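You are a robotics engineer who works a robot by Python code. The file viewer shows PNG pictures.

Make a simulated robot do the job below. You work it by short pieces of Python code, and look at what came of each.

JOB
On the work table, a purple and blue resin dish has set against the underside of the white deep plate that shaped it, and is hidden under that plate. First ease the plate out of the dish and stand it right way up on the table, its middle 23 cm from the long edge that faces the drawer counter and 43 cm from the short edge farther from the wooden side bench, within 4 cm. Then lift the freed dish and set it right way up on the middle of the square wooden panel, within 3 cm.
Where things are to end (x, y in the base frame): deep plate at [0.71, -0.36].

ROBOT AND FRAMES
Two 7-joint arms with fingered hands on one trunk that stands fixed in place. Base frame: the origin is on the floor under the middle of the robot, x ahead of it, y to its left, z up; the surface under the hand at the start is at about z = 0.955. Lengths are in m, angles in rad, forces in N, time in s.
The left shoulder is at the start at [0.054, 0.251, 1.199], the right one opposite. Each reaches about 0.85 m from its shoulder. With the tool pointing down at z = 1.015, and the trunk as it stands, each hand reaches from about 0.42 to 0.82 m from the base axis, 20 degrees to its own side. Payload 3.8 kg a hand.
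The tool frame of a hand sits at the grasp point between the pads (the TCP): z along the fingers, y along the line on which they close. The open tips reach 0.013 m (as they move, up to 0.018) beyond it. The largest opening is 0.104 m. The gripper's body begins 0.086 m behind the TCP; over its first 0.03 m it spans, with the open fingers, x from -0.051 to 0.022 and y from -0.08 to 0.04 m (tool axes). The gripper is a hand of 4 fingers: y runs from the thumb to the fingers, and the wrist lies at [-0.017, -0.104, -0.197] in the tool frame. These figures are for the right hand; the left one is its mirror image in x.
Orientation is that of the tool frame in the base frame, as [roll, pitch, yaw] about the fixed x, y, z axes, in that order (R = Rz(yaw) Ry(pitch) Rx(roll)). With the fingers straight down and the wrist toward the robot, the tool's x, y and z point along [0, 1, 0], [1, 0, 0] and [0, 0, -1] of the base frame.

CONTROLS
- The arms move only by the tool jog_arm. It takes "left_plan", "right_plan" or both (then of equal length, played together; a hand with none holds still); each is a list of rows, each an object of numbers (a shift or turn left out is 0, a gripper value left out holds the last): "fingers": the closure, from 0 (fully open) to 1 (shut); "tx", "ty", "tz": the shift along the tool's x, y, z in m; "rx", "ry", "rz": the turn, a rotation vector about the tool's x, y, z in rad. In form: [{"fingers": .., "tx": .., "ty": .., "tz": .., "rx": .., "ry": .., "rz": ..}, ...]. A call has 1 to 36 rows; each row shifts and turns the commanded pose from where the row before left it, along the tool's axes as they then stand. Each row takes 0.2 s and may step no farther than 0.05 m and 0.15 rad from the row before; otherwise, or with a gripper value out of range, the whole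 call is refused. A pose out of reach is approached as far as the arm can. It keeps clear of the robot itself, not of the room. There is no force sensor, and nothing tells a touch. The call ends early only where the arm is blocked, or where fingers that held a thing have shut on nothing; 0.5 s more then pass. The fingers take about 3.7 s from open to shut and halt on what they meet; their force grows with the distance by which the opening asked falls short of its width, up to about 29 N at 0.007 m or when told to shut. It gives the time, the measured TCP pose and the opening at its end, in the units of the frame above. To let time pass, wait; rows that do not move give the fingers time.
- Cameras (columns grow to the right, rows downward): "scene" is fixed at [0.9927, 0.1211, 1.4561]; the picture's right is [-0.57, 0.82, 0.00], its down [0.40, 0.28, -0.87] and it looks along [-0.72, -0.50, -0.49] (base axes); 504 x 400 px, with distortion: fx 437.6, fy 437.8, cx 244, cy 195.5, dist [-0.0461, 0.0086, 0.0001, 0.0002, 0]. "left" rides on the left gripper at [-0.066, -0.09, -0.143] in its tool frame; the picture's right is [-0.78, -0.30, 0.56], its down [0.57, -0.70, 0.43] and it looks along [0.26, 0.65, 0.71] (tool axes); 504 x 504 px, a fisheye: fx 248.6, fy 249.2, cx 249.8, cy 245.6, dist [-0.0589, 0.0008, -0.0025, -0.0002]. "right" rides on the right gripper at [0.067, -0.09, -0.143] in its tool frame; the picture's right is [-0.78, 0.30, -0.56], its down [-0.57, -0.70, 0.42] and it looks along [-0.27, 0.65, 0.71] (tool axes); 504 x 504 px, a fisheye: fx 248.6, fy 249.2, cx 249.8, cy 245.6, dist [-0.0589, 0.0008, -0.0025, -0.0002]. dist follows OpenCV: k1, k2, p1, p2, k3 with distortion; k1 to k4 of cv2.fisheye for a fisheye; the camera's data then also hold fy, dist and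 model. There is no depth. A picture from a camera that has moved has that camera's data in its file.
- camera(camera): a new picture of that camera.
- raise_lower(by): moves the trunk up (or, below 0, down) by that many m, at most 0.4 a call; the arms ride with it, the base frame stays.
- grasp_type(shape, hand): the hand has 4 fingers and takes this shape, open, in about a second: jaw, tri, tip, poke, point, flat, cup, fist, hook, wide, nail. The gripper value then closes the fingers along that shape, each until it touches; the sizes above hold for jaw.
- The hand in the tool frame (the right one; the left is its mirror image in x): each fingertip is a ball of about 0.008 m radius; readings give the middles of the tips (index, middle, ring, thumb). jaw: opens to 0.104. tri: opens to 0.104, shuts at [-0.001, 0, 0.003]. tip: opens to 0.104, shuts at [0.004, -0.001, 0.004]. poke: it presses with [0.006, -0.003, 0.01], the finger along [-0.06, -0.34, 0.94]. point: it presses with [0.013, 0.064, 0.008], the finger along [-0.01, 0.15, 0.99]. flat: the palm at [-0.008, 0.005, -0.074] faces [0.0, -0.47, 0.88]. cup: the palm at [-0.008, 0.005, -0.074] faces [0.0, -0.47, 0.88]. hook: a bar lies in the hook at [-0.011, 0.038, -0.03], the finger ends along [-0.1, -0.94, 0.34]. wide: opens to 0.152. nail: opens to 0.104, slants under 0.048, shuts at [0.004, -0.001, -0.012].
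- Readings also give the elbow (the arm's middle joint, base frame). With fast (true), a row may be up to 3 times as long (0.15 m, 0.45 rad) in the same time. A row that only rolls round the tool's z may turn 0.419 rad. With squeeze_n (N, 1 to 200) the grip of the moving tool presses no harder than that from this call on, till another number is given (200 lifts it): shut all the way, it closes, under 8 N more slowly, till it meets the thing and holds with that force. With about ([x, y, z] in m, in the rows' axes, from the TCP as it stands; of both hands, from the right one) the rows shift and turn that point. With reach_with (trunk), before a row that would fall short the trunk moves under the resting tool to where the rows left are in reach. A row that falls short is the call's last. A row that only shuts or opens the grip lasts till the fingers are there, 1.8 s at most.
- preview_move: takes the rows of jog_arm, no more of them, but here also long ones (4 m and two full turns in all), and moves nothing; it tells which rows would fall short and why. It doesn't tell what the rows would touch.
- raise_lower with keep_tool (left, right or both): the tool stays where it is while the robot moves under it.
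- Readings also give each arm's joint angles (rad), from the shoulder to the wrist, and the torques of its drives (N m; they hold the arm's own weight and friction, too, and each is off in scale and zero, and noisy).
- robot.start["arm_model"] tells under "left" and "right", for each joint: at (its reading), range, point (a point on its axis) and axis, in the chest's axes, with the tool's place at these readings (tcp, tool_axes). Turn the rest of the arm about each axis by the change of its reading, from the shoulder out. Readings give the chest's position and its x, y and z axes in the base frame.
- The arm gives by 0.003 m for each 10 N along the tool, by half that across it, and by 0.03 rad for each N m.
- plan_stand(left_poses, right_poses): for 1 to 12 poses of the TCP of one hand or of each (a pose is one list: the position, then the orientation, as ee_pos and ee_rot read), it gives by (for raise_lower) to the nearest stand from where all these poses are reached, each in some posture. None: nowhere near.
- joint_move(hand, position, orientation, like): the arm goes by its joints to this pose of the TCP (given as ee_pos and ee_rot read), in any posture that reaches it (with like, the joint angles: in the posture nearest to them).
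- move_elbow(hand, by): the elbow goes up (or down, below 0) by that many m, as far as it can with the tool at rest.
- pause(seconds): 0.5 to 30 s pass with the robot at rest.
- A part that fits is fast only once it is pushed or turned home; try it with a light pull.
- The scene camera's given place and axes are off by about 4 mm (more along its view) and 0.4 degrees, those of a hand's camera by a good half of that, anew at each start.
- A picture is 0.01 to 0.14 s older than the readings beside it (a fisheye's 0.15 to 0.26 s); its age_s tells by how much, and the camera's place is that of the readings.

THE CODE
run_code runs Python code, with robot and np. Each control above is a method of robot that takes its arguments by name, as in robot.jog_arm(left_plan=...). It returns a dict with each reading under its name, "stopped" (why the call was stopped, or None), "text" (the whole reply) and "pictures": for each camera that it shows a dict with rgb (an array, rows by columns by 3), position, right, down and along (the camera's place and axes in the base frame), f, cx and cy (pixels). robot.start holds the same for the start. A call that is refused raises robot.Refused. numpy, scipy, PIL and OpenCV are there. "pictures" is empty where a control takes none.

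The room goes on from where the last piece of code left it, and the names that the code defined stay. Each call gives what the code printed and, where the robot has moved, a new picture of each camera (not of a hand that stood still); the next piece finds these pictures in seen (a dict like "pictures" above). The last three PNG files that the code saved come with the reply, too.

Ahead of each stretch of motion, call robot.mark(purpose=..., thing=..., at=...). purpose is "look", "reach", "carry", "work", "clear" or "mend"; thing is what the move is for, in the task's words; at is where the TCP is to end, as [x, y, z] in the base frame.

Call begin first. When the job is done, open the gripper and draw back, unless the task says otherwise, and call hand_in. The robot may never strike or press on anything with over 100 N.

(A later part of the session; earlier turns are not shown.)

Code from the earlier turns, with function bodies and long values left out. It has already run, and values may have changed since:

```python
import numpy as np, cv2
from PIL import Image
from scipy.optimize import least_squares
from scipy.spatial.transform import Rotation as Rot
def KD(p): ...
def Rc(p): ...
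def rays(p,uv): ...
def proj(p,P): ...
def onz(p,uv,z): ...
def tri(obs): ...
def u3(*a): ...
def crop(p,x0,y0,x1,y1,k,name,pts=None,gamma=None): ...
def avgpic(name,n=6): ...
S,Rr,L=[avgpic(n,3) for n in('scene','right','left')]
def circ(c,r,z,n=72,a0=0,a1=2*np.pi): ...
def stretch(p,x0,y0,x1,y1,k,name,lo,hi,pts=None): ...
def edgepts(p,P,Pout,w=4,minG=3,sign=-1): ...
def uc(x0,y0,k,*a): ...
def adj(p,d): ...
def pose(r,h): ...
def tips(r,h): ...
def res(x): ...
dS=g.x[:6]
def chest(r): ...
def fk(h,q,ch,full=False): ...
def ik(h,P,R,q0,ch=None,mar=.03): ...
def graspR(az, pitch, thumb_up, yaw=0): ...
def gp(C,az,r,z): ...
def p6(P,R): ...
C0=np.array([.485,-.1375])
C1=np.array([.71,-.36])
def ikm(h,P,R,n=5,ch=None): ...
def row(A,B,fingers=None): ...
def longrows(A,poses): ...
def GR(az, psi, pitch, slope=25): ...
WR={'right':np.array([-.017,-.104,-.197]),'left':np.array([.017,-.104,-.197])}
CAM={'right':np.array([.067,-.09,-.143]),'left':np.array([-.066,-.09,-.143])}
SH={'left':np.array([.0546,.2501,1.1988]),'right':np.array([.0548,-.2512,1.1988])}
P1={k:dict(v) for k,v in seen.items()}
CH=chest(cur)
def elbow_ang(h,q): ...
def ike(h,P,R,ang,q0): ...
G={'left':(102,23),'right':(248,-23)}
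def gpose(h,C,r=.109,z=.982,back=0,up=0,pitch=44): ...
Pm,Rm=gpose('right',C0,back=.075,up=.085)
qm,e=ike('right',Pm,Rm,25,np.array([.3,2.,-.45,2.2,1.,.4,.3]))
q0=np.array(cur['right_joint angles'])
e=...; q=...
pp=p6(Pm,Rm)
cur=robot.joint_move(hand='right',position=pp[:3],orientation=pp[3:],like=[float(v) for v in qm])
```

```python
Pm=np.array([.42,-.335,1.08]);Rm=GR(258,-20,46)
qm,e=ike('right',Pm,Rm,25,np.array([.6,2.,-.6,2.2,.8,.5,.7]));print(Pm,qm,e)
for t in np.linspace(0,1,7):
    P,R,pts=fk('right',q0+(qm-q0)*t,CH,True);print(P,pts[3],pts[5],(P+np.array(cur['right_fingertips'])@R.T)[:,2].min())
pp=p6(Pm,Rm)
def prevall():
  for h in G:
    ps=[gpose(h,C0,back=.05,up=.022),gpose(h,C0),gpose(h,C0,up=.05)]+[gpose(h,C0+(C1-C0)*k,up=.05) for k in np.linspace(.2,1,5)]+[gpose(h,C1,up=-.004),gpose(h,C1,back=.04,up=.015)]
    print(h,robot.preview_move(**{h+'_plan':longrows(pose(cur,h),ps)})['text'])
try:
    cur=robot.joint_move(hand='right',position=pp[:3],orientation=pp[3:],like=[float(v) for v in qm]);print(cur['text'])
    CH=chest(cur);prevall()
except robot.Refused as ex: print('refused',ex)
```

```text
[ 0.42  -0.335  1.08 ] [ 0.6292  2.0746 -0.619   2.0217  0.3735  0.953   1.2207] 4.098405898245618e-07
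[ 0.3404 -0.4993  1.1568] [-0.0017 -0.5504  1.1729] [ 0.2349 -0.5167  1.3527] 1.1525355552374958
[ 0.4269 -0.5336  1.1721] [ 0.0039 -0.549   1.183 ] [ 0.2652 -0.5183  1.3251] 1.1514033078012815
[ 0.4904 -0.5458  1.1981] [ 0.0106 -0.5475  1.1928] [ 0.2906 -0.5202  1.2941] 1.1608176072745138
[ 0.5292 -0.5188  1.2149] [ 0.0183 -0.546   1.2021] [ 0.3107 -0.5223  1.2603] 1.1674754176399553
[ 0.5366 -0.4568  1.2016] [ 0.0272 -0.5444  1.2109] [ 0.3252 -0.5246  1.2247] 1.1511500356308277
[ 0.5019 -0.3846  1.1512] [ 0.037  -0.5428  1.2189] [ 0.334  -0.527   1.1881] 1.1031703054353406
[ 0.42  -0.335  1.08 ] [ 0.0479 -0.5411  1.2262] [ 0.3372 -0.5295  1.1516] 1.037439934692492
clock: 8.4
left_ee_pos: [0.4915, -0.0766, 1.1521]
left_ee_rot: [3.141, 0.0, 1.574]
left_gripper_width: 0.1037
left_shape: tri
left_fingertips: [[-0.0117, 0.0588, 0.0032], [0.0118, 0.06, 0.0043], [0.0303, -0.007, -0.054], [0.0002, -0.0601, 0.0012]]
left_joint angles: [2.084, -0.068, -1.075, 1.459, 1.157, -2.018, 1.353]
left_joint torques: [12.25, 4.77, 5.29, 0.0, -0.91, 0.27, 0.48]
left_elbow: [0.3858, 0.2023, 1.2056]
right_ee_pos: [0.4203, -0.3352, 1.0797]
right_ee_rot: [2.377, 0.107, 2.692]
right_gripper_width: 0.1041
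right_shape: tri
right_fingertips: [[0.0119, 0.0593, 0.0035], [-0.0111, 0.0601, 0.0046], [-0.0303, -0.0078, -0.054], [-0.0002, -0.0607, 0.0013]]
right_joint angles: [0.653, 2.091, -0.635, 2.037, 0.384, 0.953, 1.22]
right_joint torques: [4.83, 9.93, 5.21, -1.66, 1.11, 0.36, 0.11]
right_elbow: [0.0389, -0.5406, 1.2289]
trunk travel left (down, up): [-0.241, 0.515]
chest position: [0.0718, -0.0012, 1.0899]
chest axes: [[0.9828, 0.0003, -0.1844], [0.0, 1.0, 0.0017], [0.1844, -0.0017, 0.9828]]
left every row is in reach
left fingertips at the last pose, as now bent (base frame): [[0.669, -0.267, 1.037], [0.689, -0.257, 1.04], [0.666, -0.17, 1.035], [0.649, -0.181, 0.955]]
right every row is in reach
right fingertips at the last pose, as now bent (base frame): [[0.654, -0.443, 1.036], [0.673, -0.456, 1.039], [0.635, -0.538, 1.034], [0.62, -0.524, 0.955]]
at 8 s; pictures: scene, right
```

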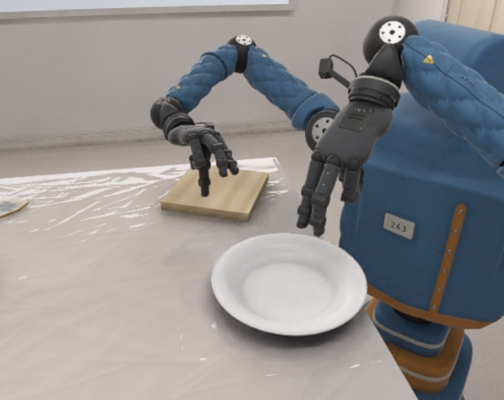

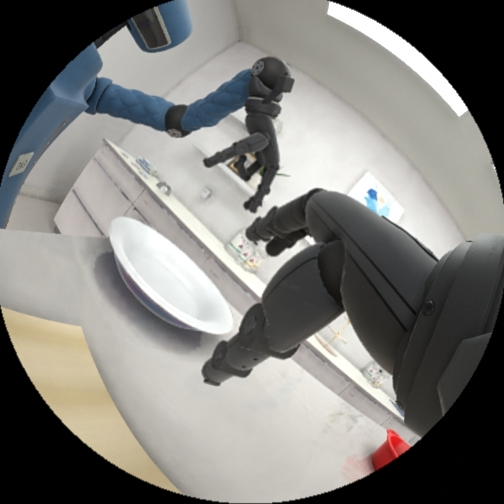

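```python
P2=dict(seen);r2=cur
def lerp(A,B,t):
    return A[0]+(B[0]-A[0])*t, A[1]@Rot.from_rotvec(Rot.from_matrix(A[1].T@B[1]).as_rotvec()*t).as_matrix()
def ss(t): return t*t*(3-2*t)
def rows(A,poses,fing=None):
    o=[]
    for i,B in enumerate(poses):
        o.append(row(A,B,None if fing is None else fing[i]));A=B
    return o
def mx(rs): return max(np.linalg.norm([r['tx'],r['ty'],r['tz']]) for r in rs),max(np.linalg.norm([r['rx'],r['ry'],r['rz']]) for r in rs)
N=17;plan={}
for h in G:
    A=pose(cur,h);B=gpose(h,C0,back=.05,up=.028)
    ps=[lerp(A,B,ss((i+1)/N)) for i in range(N)]
    plan[h+'_plan']=rows(A,ps,[min(.7,.054*(i+1)) for i in range(N)]);print(mx(plan[h+'_plan']),p6(*B))
pv=robot.preview_move(**plan)['text'];print(pv)
if pv.startswith('every'):
    cur=robot.jog_arm(**plan);print(cur['text'])
```

```text
(np.float64(0.015530189505694137), np.float64(0.12058071371538637)) [0.4336588038833119, 0.01007569069443439, 1.01, 2.346628454747107, -0.12713393702455633, 0.4871120271978042]
(np.float64(0.008242010709616365), np.float64(0.018651129965412946)) [0.4088125422583382, -0.2739183792071072, 1.01, 2.346628454747107, 0.12713393702455633, 2.479947701192556]
every row is in reach
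left fingertips at the last pose, as now bent (base frame): [[0.438, -0.035, 1.05], [0.459, -0.026, 1.053], [0.435, 0.061, 1.048], [0.419, 0.05, 0.969]]
right fingertips at the last pose, as now bent (base frame): [[0.421, -0.229, 1.048], [0.44, -0.242, 1.051], [0.402, -0.324, 1.046], [0.387, -0.31, 0.967]]
clock: 12.8
left_ee_pos: [0.4337, 0.0111, 1.0106]
left_ee_rot: [2.347, -0.126, 0.485]
left_gripper_width: 0.0311
left_shape: tri
left_fingertips: [[-0.009, 0.0231, 0.0041], [0.0112, 0.024, 0.0037], [0.0303, -0.007, -0.054], [-0.0004, -0.0253, 0.0033]]
left_joint angles: [1.504, 0.962, -1.344, 2.492, 0.443, -0.51, 0.929]
left_joint torques: [8.95, 3.47, 5.63, 1.67, -0.59, 0.55, 0.51]
left_elbow: [0.2942, 0.4975, 1.044]
right_ee_pos: [0.4088, -0.2742, 1.0126]
right_ee_rot: [2.35, 0.129, 2.49]
right_gripper_width: 0.0304
right_shape: tri
right_fingertips: [[0.0086, 0.0227, 0.0038], [-0.011, 0.0238, 0.0039], [-0.0303, -0.0078, -0.054], [0.0008, -0.0233, 0.0031]]
right_joint angles: [0.899, 2.019, -0.969, 2.414, 0.579, 0.469, 0.834]
right_joint torques: [2.68, 7.19, 4.95, -0.32, 0.55, 0.67, 0.1]
right_elbow: [0.0216, -0.5495, 1.1854]
left joints allow a turn about the tool's z of: [4.538, 0.0]
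right joints allow a turn about the tool's z of: [0.175, -3.316]
trunk travel left (down, up): [-0.241, 0.515]
chest position: [0.0716, -0.001, 1.0886]
chest axes: [[0.9827, 0.0001, -0.185], [0.0, 1.0, 0.0006], [0.185, -0.0005, 0.9827]]
at 13 s; pictures: scene, right, left
```

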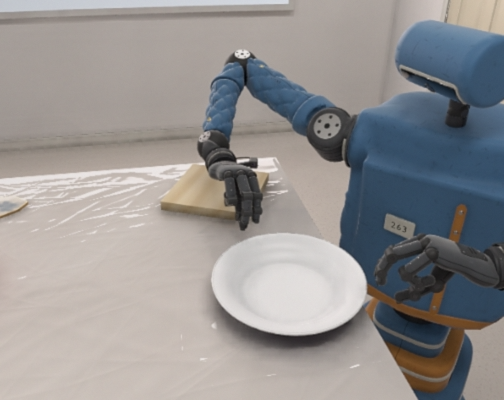

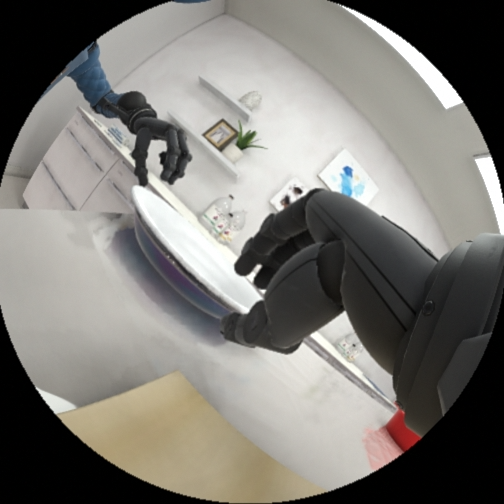

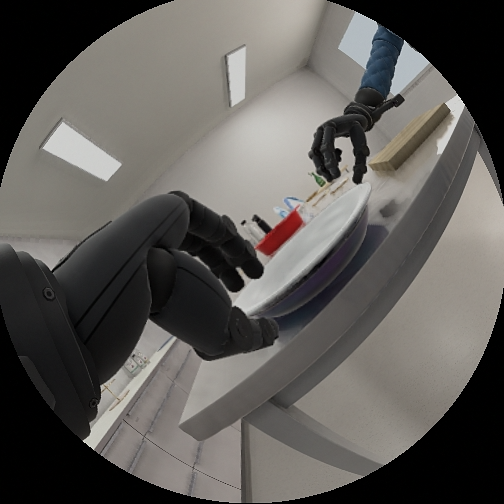

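```python
r3=cur;P3={n:avgpic(n,4) for n in('scene','right','left')}
def virt(p,target,f=1500,w=1400,h=700):
    a=np.array(target)-p['position'];a/=np.linalg.norm(a);r=np.cross(a,[0,0,1.]);r/=np.linalg.norm(r);d=np.cross(a,r)
    v=dict(position=p['position'],right=r,down=d,along=a,f=f,fy=f,cx=w/2,cy=h/2,dist=np.zeros(5),model='radial')
    X,Y=np.meshgrid((np.arange(w)-w/2)/f,(np.arange(h)-h/2)/f)
    D=X[...,None]*r+Y[...,None]*d+a
    uv=proj(p,p['position']+D.reshape(-1,3)).reshape(h,w,2).astype(np.float32)
    v['rgb']=cv2.remap(p['rgb'],uv[...,0],uv[...,1],cv2.INTER_CUBIC);return v
def show(v,name,sets=(),gamma=1):
    im=np.ascontiguousarray((255*(v['rgb']/255.)**gamma).astype(np.uint8))
    for P,col in sets:
        for q in proj(v,P):
            if abs(q).max()<5000:cv2.circle(im,(int(round(q[0])),int(round(q[1]))),2,col,-1)
    Image.fromarray(im).save(name)
T=np.vstack([tips(cur,'left'),tips(cur,'right')])
VL=virt(P3['left'],[.46,-.12,.985],1300);VR=virt(P3['right'],[.47,-.15,.985],1300)
for v,n in((VL,'a.png'),(VR,'b.png')): show(v,n,[(circ(C0,.126,.9895,48),(255,0,0)),(T,(0,255,0))],.65)
crop(P3['scene'],340,200,504,330,8,'c.png',gamma=.7)
```

```text
at 13 s; pictures: a.png, b.png, c.png
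```

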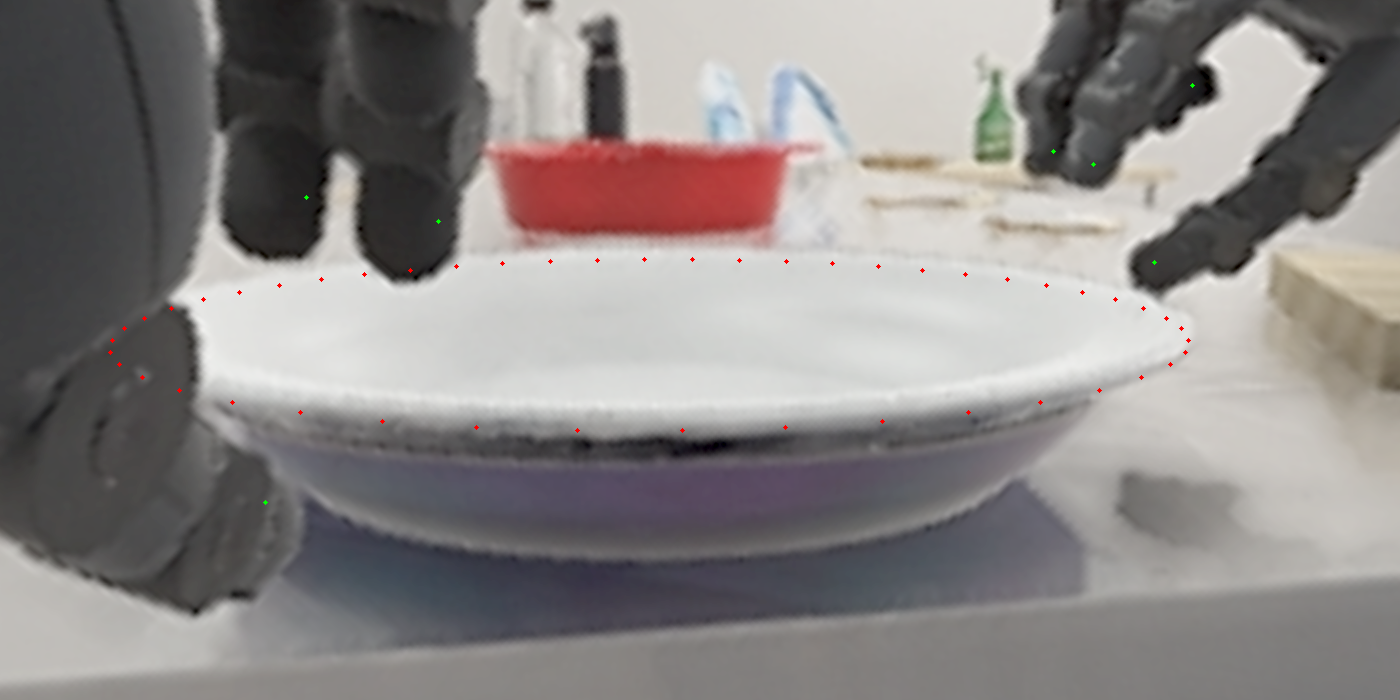

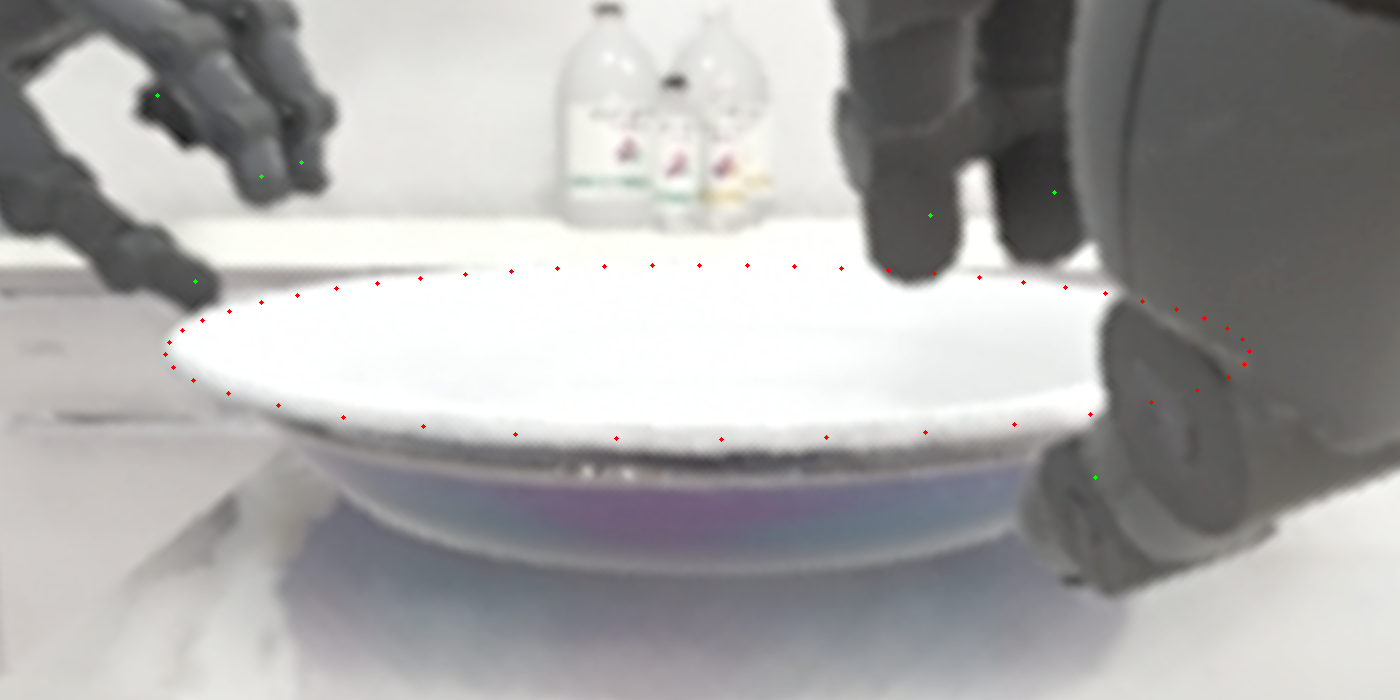

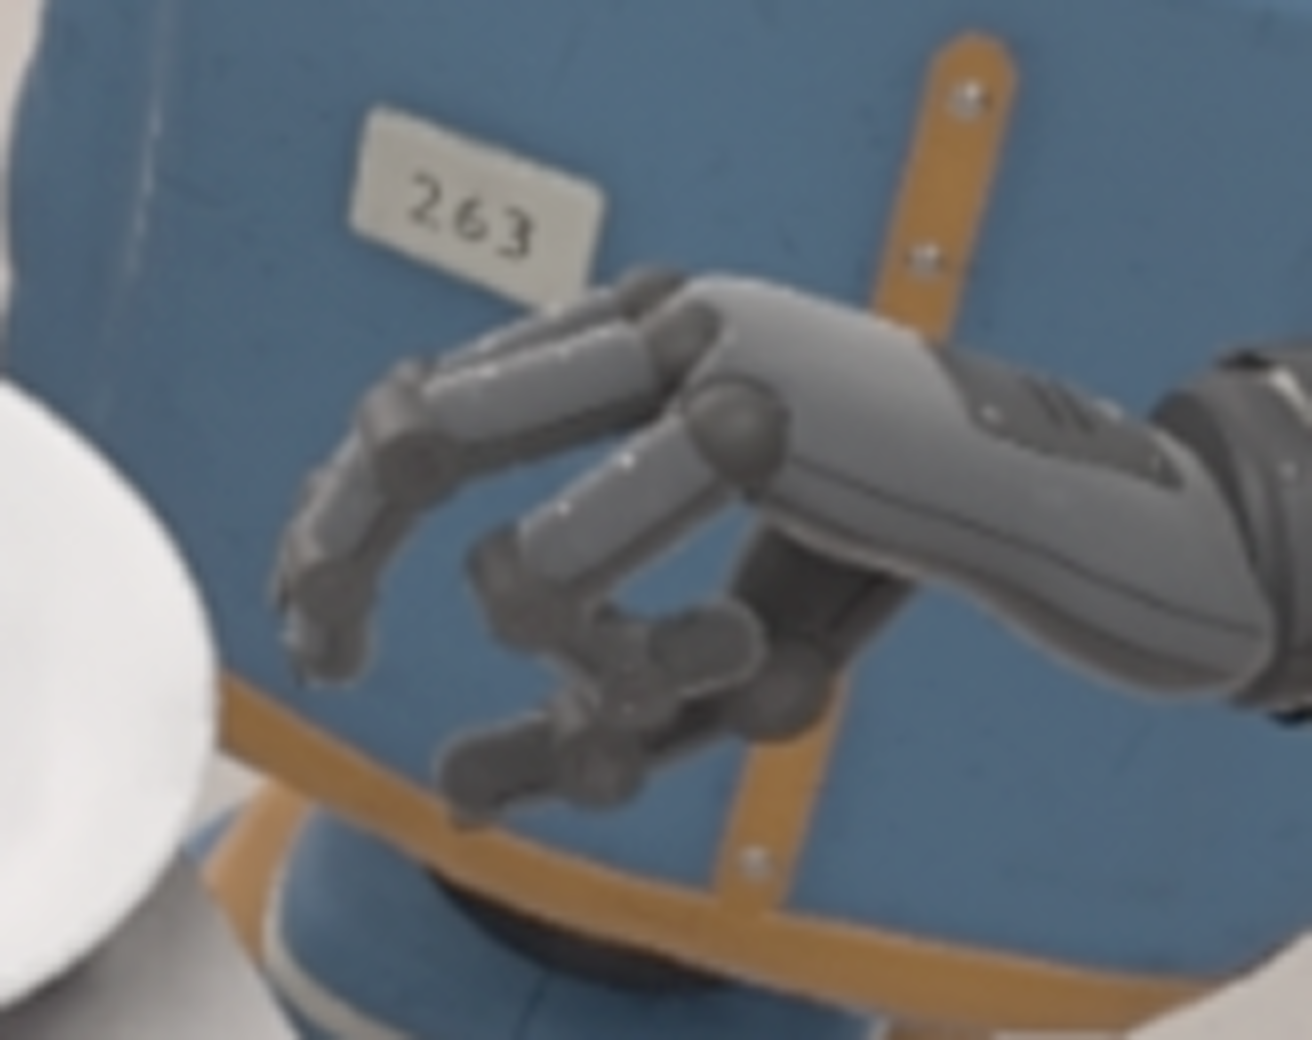

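```python
def raydist_circle(v,uv,c,r,z):
    pts=proj(v,circ(c,r,z,1440));return np.array([np.linalg.norm(pts-u,axis=1).min() for u in np.array(uv,float)])
def fitrz(v,uv,c,x0):
    o=least_squares(lambda x:raydist_circle(v,uv,c,x[0],x[1]),x0,x_scale=.001,diff_step=1e-4);return o.x,o.fun.round(1)
print('dish rim L',fitrz(VL,[(650,463),(450,457),(300,440),(850,456),(1000,435),(1092,402)],C0,[.11,.983]))
print('dish rim R',fitrz(VR,[(700,487),(500,479),(380,462),(295,436),(900,478),(1030,458)],C0,[.11,.983]))
print('dish foot L',fitrz(VL,[(650,560),(500,552),(380,527),(800,552),(950,520),(1010,485)],C0,[.085,.96]))
print('dish foot R',fitrz(VR,[(720,574),(560,567),(420,541),(370,517),(880,563),(1000,535)],C0,[.085,.96]))
# silhouette in the plane through the axis
def sil(v,uv):
    o=[]
    for d in rays(v,uv):
        t=((C0-v['position'][:2])@d[:2])/(d[:2]@d[:2]);X=v['position']+t*d;o.append([np.linalg.norm(X[:2]-C0),X[2]])
    return np.array(o)
print(sil(VL,[(1195,330),(1092,402),(1060,437),(1025,472)]),sil(VR,[(168,350),(288,435),(320,470),(350,500)]))
def near(v,uv,r):
    o=[]
    for d in rays(v,uv):
        p=v['position'][:2]-C0;a=d[:2]@d[:2];b=2*p@d[:2];c=p@p-r*r;o.append([(v['position']+d*(-b+sg*np.sqrt(b*b-4*a*c))/2/a)[2] for sg in(-1,1)])
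    return np.array(o)
print(near(VL,[(650,247),(650,405),(650,435)],.125),near(VR,[(700,423),(700,452),(380,270)],.125))
print(VL['position'],VR['position'])
V1=virt(P3['left'],gp(C0,205,.11,.985),4000,1200,700);V2=virt(P3['right'],gp(C0,150,.11,.985),4000,1200,700)
for v,n in((V1,'a.png'),(V2,'b.png')): show(v,n,[(circ(C0,.126,.9905,96),(255,0,0)),(circ(C0,.108,.982,96),(0,255,0)),(circ(C0,.08,.955,96),(0,0,255))],.8)
V3=virt(P2['right'],[*C0,.985],1700);show(V3,'c.png',[(circ(C0,.126,.9905,48),(255,0,0)),(circ(C0,.08,.955,48),(0,0,255))])
```

```text
dish rim L (array([0.1115, 0.98  ]), array([2.2, 0.9, 2.2, 0.7, 1.5, 1.5]))
dish rim R (array([0.1093, 0.977 ]), array([1.2, 1.8, 2.1, 0.2, 1. , 3.1]))
dish foot L (array([0.0905, 0.9559]), array([0.5, 0.5, 3.5, 1.5, 1.4, 0.5]))
dish foot R (array([0.0911, 0.9549]), array([0.9, 0.8, 2.2, 0.7, 0.6, 1.9]))
[[0.1272 0.9925]
 [0.1063 0.9733]
 [0.0996 0.964 ]
 [0.0919 0.9543]] [[0.1254 0.99  ]
 [0.1015 0.9672]
 [0.0948 0.9578]
 [0.0883 0.9494]]
[[1.0183 0.9939]
 [0.9934 0.9379]
 [0.9886 0.927 ]] [[0.9919 0.9335]
 [0.9872 0.9229]
 [1.0146 0.9934]]
[0.2954 0.1264 1.0378] [ 0.2521 -0.3617  1.0382]
at 13 s; pictures: a.png, b.png, c.png
```

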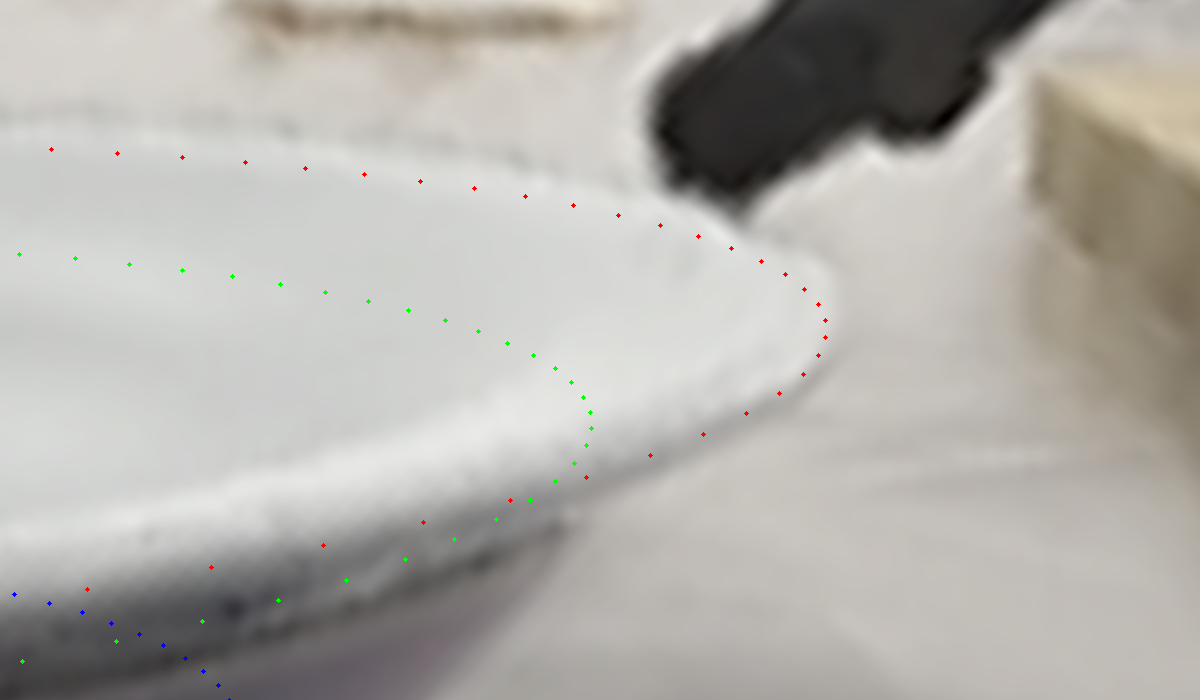

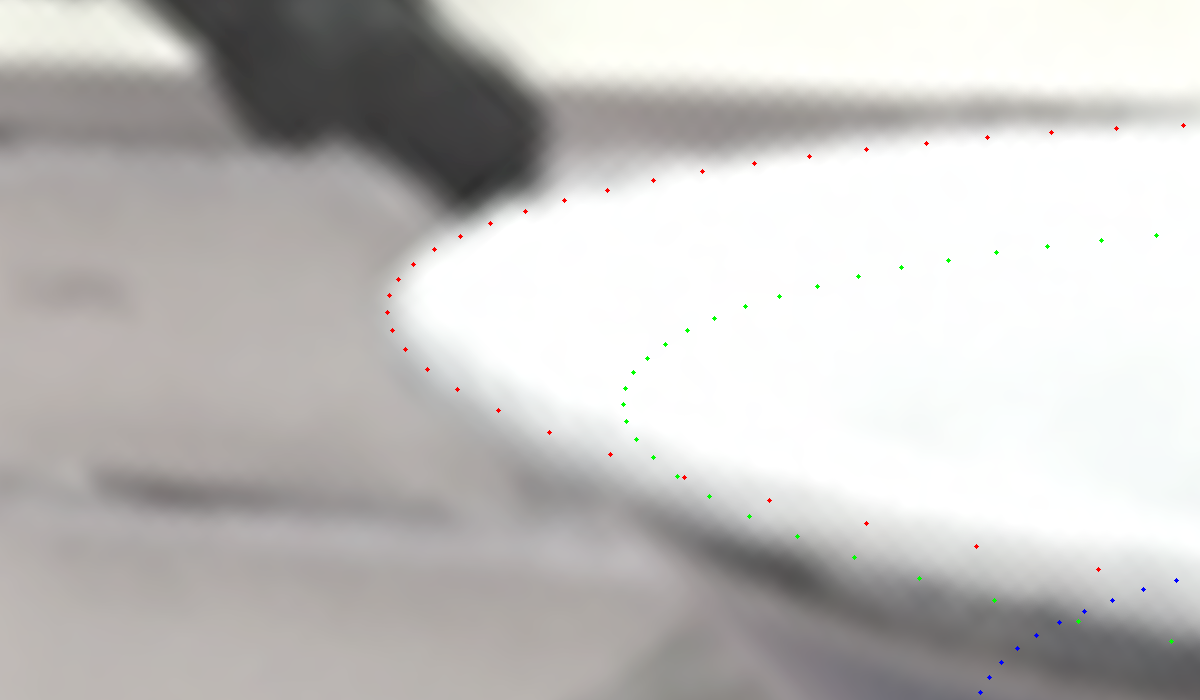

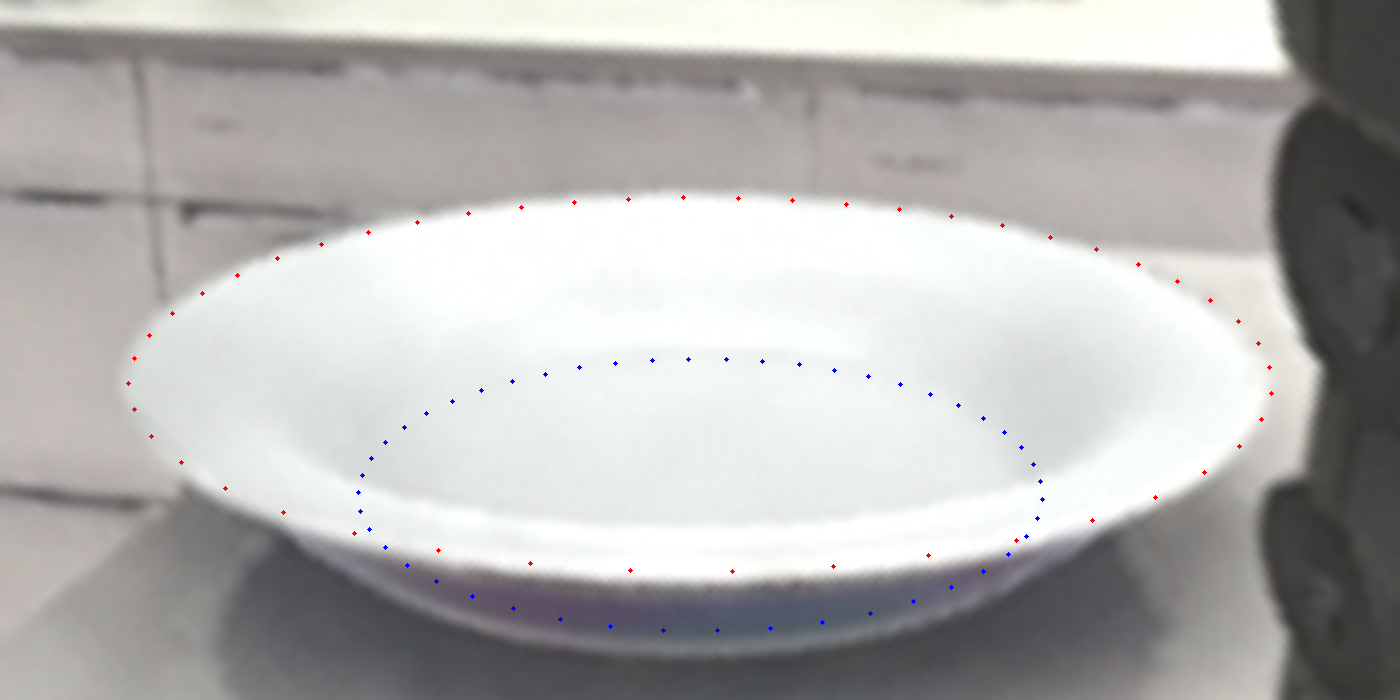

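```python
views=[('S',S),('L',L),('R',Rr),('L',P1['left']),('R',P1['right']),('R',P2['right']),('L',P3['left']),('R',P3['right'])]
def adjc(p,d):
    q=dict(p);R0=Rc(p);R=R0@Rot.from_rotvec(d[3:]).as_matrix();q['position']=p['position']+R0@d[:3];q['right'],q['down'],q['along']=R.T;return q
def ray_circ(p,uv,c,r,z):
    d=rays(p,uv);Q=circ(c,r,z,360)-p['position'];t=d@Q.T;D2=(Q**2).sum(1)[None]-t**2
    i=D2.argmin(1);k=np.arange(len(d));a,b,c_=D2[k,i-1],D2[k,i],D2[k,(i+1)%360]
    dist=np.sqrt(np.maximum(b-(c_-a)**2/(8*(a-2*b+c_)),1e-12))
    q=onz(p,uv,z);return dist*np.sign(np.hypot(q[:,0]-c[0],q[:,1]-c[1])-r)
ED=[]
for i,(k,p) in enumerate(views):
    az=np.arctan2(*(C0-p['position'][:2])[::-1])
    a0,a1=(0,2*np.pi) if i<5 else (az-2.1,az+2.1)
    A=circ(C0,.1265,.992,60,a0,a1);a=proj(p,A);tn=proj(p,circ(C0,.1265,.992,60,a0+.01,a1+.01))-a;n=np.c_[tn[:,1],-tn[:,0]];n/=np.linalg.norm(n,axis=1)[:,None]
    n*=np.sign(((a-proj(p,[*C0,.992]))*n).sum(1))[:,None]
    e=edgepts(p,A,p['position']+rays(p,a+n),w=3)
    gg=cv2.erode(p['rgb'].mean(2),np.ones((7,7)));e=e[[gg[int(v),int(u)]>75 and u>8 for u,v in e]];ED.append(e);print(k,len(e))
def res2(x):
    m={'S':x[:6],'L':x[6:12],'R':x[12:18]};y=x[18:23];pv=x[23:].reshape(-1,6);o=[]
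    for i,((k,p),e) in enumerate(zip(views,ED)):
        pa=adj(p,m[k]) if k=='S' else adjc(p,m[k]+pv[i-1])
        o+=list((ray_circ(pa,e,y[:2],y[3],y[2])-y[4])/.0015)
    o+=list((x[:6]-dS)/np.r_[[.002]*3,[.003]*3])+list(x[6:18]/np.tile(np.r_[[.0015]*3,[.003]*3],2))+list((pv/np.r_[[.0005]*3,[.0015]*3]).ravel())+[(y[4]-.003)/.001]
    return np.array(o)
g2=least_squares(res2,np.r_[dS,np.zeros(12),C0,.99,.1235,.003,np.zeros(42)],loss='soft_l1',x_scale=.001,max_nfev=25)
print(g2.x[:18].reshape(3,6),g2.x[18:23],np.sqrt(np.diag(np.linalg.inv(g2.jac.T@g2.jac)))[18:23],np.std(g2.fun))
```

```text
S 46
L 57
R 60
L 49
R 46
R 60
L 27
R 19
[[-0.0068 -0.0005  0.001  -0.0014 -0.0016 -0.0002]
 [ 0.0005 -0.0004  0.0026  0.001   0.0008 -0.0006]
 [ 0.0019 -0.0003 -0.0007  0.0012 -0.0001 -0.0012]] [ 0.4837 -0.139   0.9913  0.123   0.0022] [0.0007 0.001  0.0011 0.0008 0.0007] 0.45100419835677125
at 13 s; pictures: none, as the robot has not moved
```

```python
MC={'left':g2.x[6:12],'right':g2.x[12:18]};dS2=g2.x[:6]
C0=np.array([.484,-.1385])
G={'left':(103,20),'right':(247,-20)}
PIT={'left':39,'right':41};SL={'left':38,'right':30}
def gpose(h,C,r=.1218,z=.979,back=0,up=0):
    az,psi=G[h];R=GR(az,psi,PIT[h],SL[h]);return gp(C,az,r,z)-R@np.array([0,-.0125,.003])+gp([0,0],az+psi,back,up),R
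for h in G:
    P,R=gpose(h,C0);print(h,P,'wrist',P+R@WR[h],'cam',P+R@CAM[h],np.linalg.norm(gpose(h,C1)[0]+R@WR[h]-SH[h]))
prevall()
N=8;plan={}
for h in G:
    A=pose(cur,h);B=gpose(h,C0);ps=[]
    for i in range(N):
        t=ss((i+1)/N);P,R=lerp(A,B,t);P[2]=A[0][2]+(B[0][2]-A[0][2])*(1-(1-t)**1.5);ps.append((P,R))
    fg=[.7+.08*min(1,(i+1)/2) for i in range(N)]
    for (P,R) in ps:
        th=P+R@[0,-.0195,.003];fi=P+R@[0,.0195,.004];print(h,'thumb r,z',round(np.linalg.norm(th[:2]-C0),4),round(th[2],4),'fing',round(np.linalg.norm(fi[:2]-C0),4),round(fi[2],4))
    plan[h+'_plan']=rows(A,ps,fg)
```

```text
left [ 0.4573 -0.0258  0.9904] wrist [0.3726 0.1754 1.0381] cam [0.3237 0.0964 1.0012] 0.593847702152142
right [ 0.4388 -0.2449  0.9903] wrist [ 0.3184 -0.4251  1.0445] cam [ 0.2836 -0.3377  1.0083] 0.6068275311963868
left every row is in reach
left fingertips at the last pose, as now bent (base frame): [[0.658, -0.235, 1.02], [0.676, -0.227, 1.024], [0.664, -0.162, 1.04], [0.658, -0.2, 0.986]]
right every row is in reach
right fingertips at the last pose, as now bent (base frame): [[0.638, -0.476, 1.016], [0.654, -0.487, 1.019], [0.629, -0.549, 1.037], [0.629, -0.51, 0.983]]
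left thumb r,z 0.1676 0.9934 fing 0.1395 1.0204
left thumb r,z 0.1627 0.99 fing 0.1348 1.0173
left thumb r,z 0.1557 0.9856 fing 0.1282 1.0133
left thumb r,z 0.1478 0.9812 fing 0.1206 1.0092
left thumb r,z 0.1399 0.9775 fing 0.1131 1.0059
left thumb r,z 0.133 0.975 fing 0.1066 1.0037
left thumb r,z 0.1282 0.9739 fing 0.102 1.0028
left thumb r,z 0.1264 0.9737 fing 0.1003 1.0027
right thumb r,z 0.1651 0.9953 fing 0.1369 1.0222
right thumb r,z 0.1605 0.9916 fing 0.1324 1.0187
right thumb r,z 0.154 0.9868 fing 0.1261 1.0141
right thumb r,z 0.1465 0.982 fing 0.119 1.0096
right thumb r,z 0.1391 0.978 fing 0.1119 1.0058
right thumb r,z 0.1327 0.9753 fing 0.1057 1.0034
right thumb r,z 0.1282 0.974 fing 0.1014 1.0023
right thumb r,z 0.1265 0.9738 fing 0.0998 1.0021
at 13 s; pictures: scene
```

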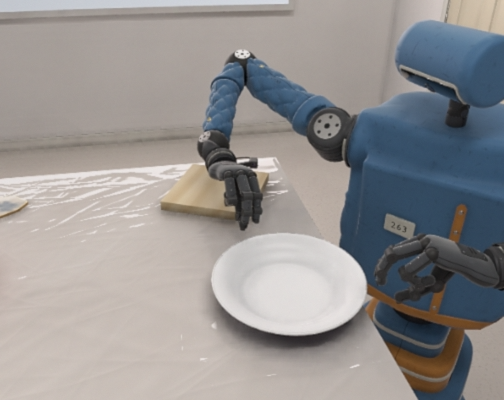

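```python
def brief(o):
    print(o['stopped'],o['clock'])
    for h in('left','right'):
        print(h,*[o[h+'_'+k] for k in('ee_pos','ee_rot','gripper_width','elbow')]);print('   q',o[h+'_joint angles'],'tau',o[h+'_joint torques']);print('   tips',o[h+'_fingertips'])
robot.mark(purpose="reach",thing="white deep plate",at=[float(v) for v in gpose('right',C0)[0]])
cur=robot.jog_arm(**plan);brief(cur);r4=cur
def look():
    return {'scene':adj(avgpic('scene',2),dS2),'left':adjc(avgpic('left',3),MC['left']),'right':adjc(avgpic('right',3),MC['right'])}
P4=look()
T=np.vstack([tips(cur,'left'),tips(cur,'right')]);print(np.c_[np.linalg.norm(T[:,:2]-C0,axis=1),T[:,2]])
for h,n in(('left','a.png'),('right','b.png')): show(virt(P4[h],[.46,-.138,.985],1100),n,[(circ(C0,.1255,.991,48),(255,0,0)),(circ(C0,.11,.98,48),(0,0,255)),(T,(0,255,0))],.65)
crop(P4['scene'],190,150,450,350,5,'c.png')
```

```text
None 14.7
left [0.4561, -0.0253, 0.9921] [2.263, -0.162, 0.444] 0.0205 [0.3138, 0.4675, 1.0034]
   q [1.374, 0.826, -1.339, 2.351, 0.251, -0.401, 0.922] tau [9.26, 3.87, 6.11, 2.56, -0.61, 0.58, 0.55]
   tips [[-0.0078, 0.0195, 0.0037], [0.0111, 0.0179, 0.0044], [0.0303, -0.007, -0.054], [-0.0006, -0.0205, 0.0033]]
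right [0.4375, -0.2448, 0.9875] [2.296, 0.134, 2.497] 0.02 [0.0698, -0.5699, 1.136]
   q [0.911, 1.792, -1.002, 2.381, 0.6, 0.342, 0.71] tau [4.49, 6.24, 5.8, 0.49, 0.34, 0.89, 0.2]
   tips [[0.0078, 0.019, 0.0033], [-0.012, 0.0191, 0.0041], [-0.0303, -0.0078, -0.054], [-0.0001, -0.0199, 0.0026]]
[[0.0999 1.0033]
 [0.1046 1.0047]
 [0.1675 1.0257]
 [0.1274 0.9743]
 [0.0994 0.9984]
 [0.104  1.0006]
 [0.167  1.0213]
 [0.1275 0.971 ]]
at 15 s; pictures: scene, right, left, a.png, b.png, c.png
```

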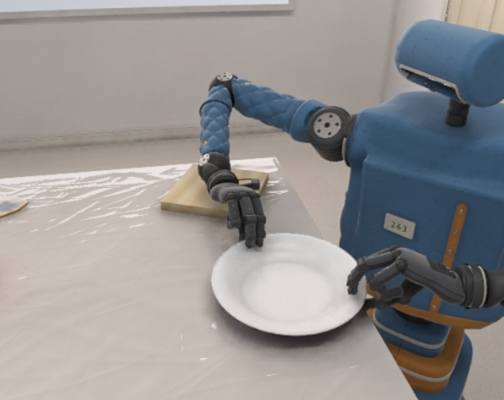

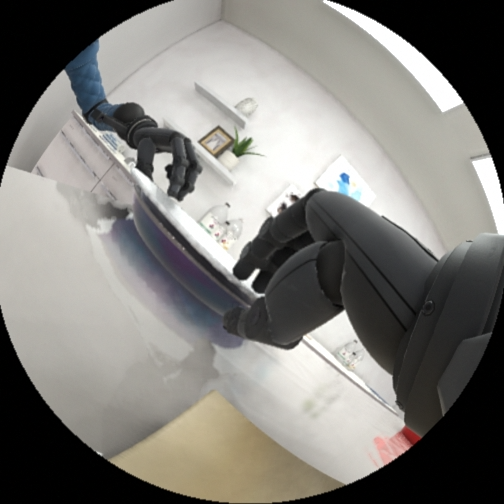

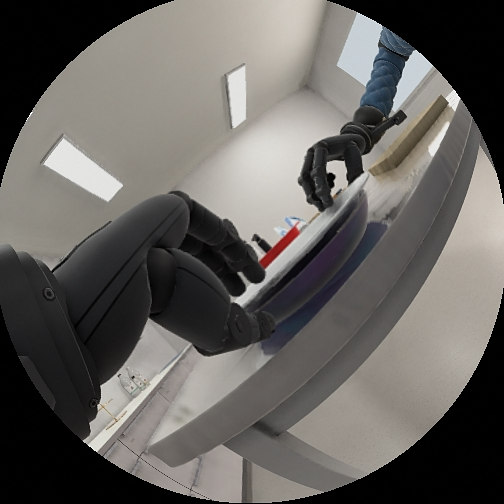

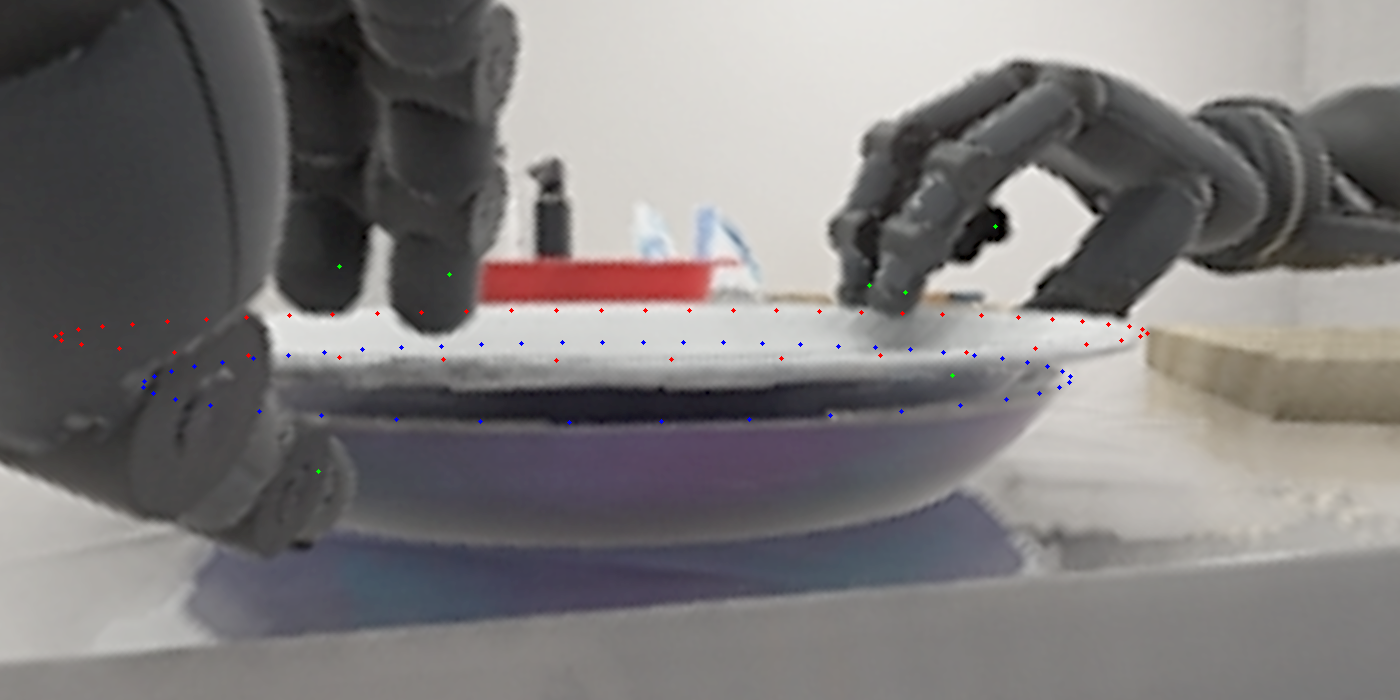

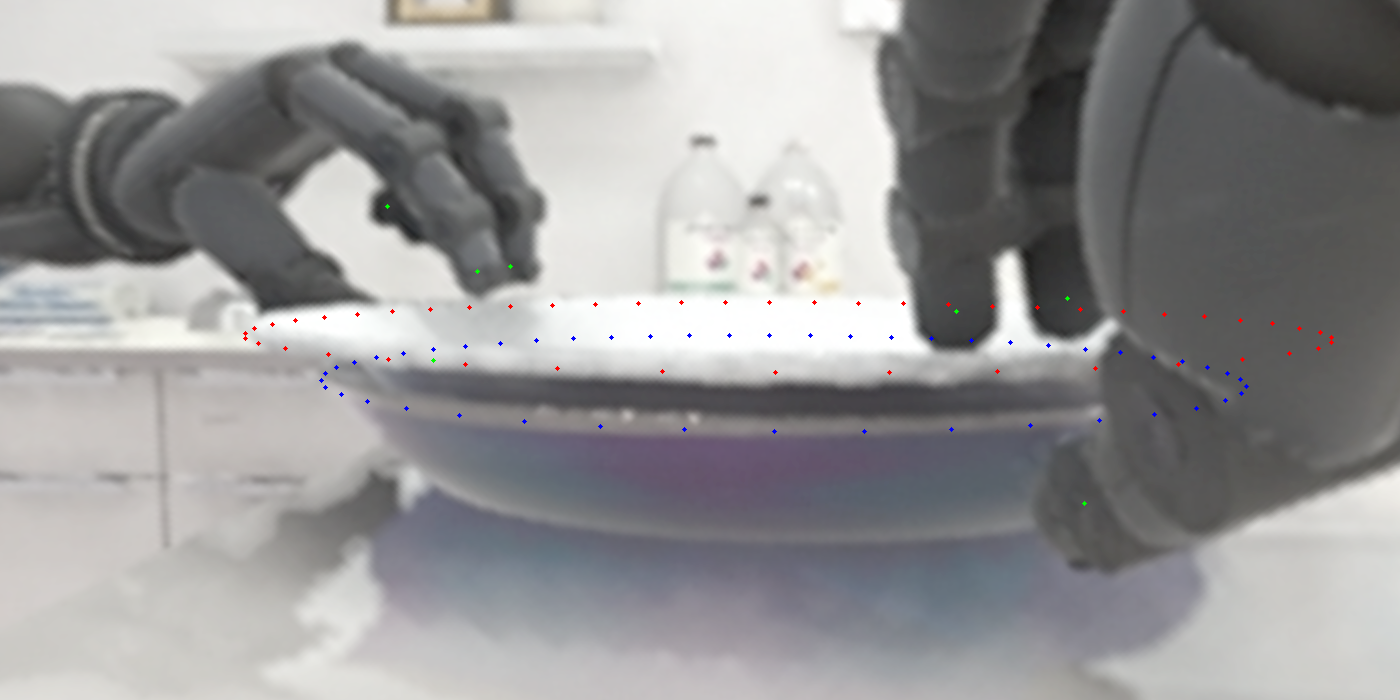

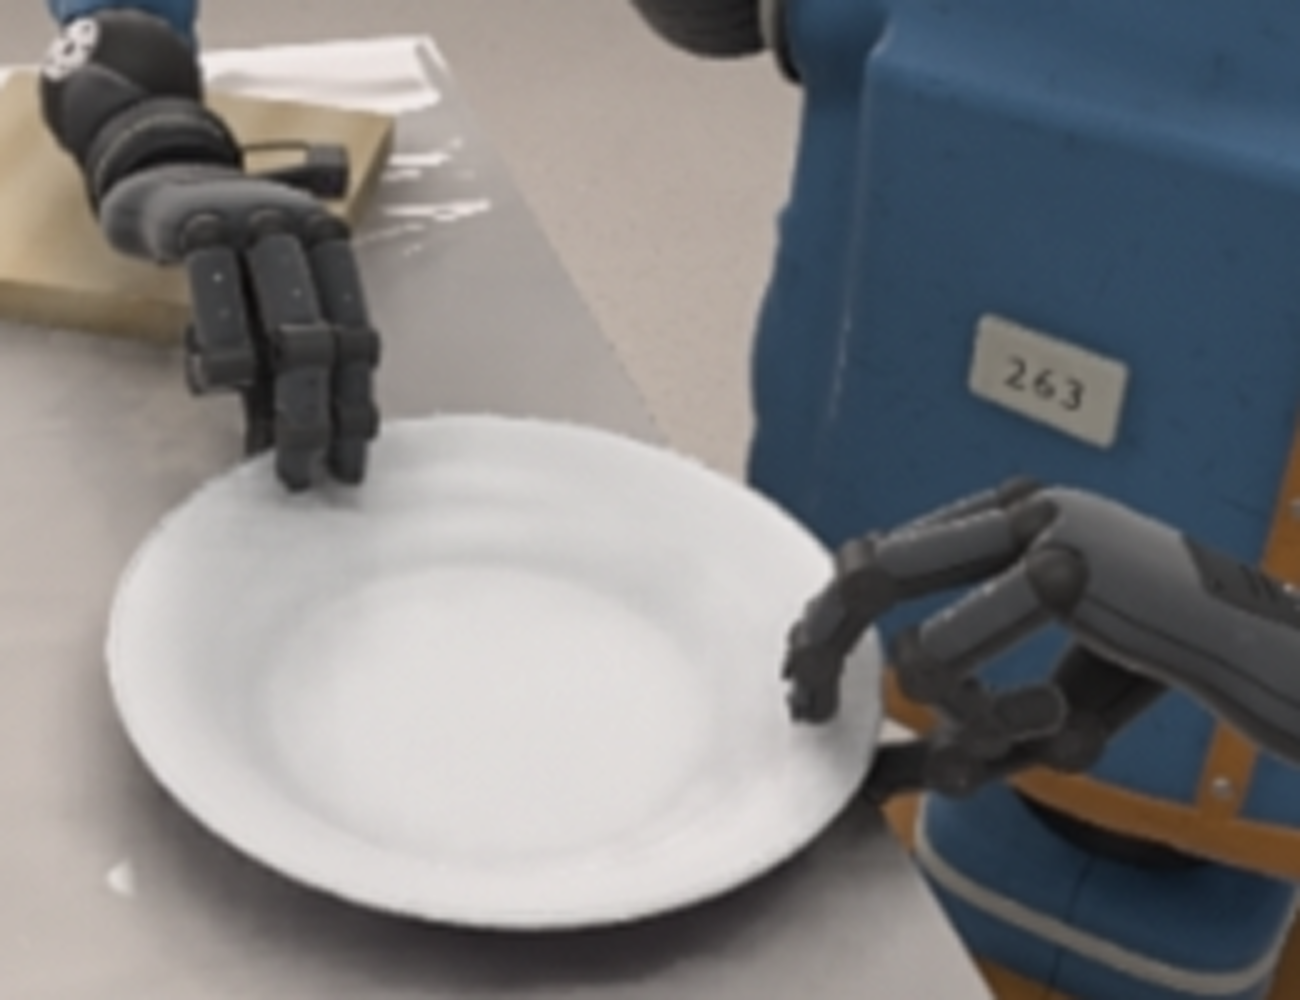

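```python
plan={}
for h in G:
    A=pose(cur,h);B=(gpose(h,C0,r=.1212,z=.9797)[0],A[1])
    plan[h+'_plan']=rows(A,[lerp(A,B,.6),B,B],[.85,.9,1.0])
cur=robot.jog_arm(**plan);brief(cur);r5=cur
def inspect(C,z=.991,tgt=None,box=(190,150,450,350)):
    global PP,T
    PP=look()
    T=np.vstack([tips(cur,'left'),tips(cur,'right')]);print(np.c_[np.linalg.norm(T[:,:2]-C,axis=1),T[:,2]].T)
    for h,n in(('left','a.png'),('right','b.png')): show(virt(PP[h],tgt or [C[0]-.024,C[1],z-.006],1100),n,[(circ(C,.1255,z,48),(255,0,0)),(circ(C0,.11,.98,48),(0,0,255)),(T,(0,255,0))],.65)
    crop(PP['scene'],*box,5,'c.png',proj(PP['scene'],circ(C,.1255,z,48)))
inspect(C0)
```

```text
None 16.0
left [0.4592, -0.0272, 0.9913] [2.256, -0.16, 0.441] 0.0092 [0.3134, 0.4655, 1.0023]
   q [1.361, 0.82, -1.332, 2.344, 0.239, -0.398, 0.923] tau [8.49, 4.45, 5.4, 2.27, -0.5, 0.41, 0.51]
   tips [[-0.008, 0.0106, 0.0033], [0.0112, 0.0097, 0.0017], [0.0305, -0.0063, -0.0605], [-0.0007, -0.0059, -0.0002]]
right [0.4399, -0.2446, 0.9915] [2.296, 0.134, 2.497] 0.0109 [0.07, -0.5704, 1.1335]
   q [0.904, 1.792, -0.979, 2.377, 0.59, 0.339, 0.735] tau [5.5, 6.9, 5.75, 0.61, 0.5, 0.94, 0.07]
   tips [[0.0076, 0.0111, 0.0031], [-0.0109, 0.0099, 0.0031], [-0.0298, -0.005, -0.059], [0.0006, -0.0079, 0.0002]]
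[[0.1033 0.1096 0.1696 0.1178 0.1036 0.1095 0.1675 0.1199]
 [0.9961 0.9994 1.0291 0.9868 0.9967 0.9983 1.0306 0.9854]]
at 16 s; pictures: scene, right, left, a.png, b.png, c.png
```

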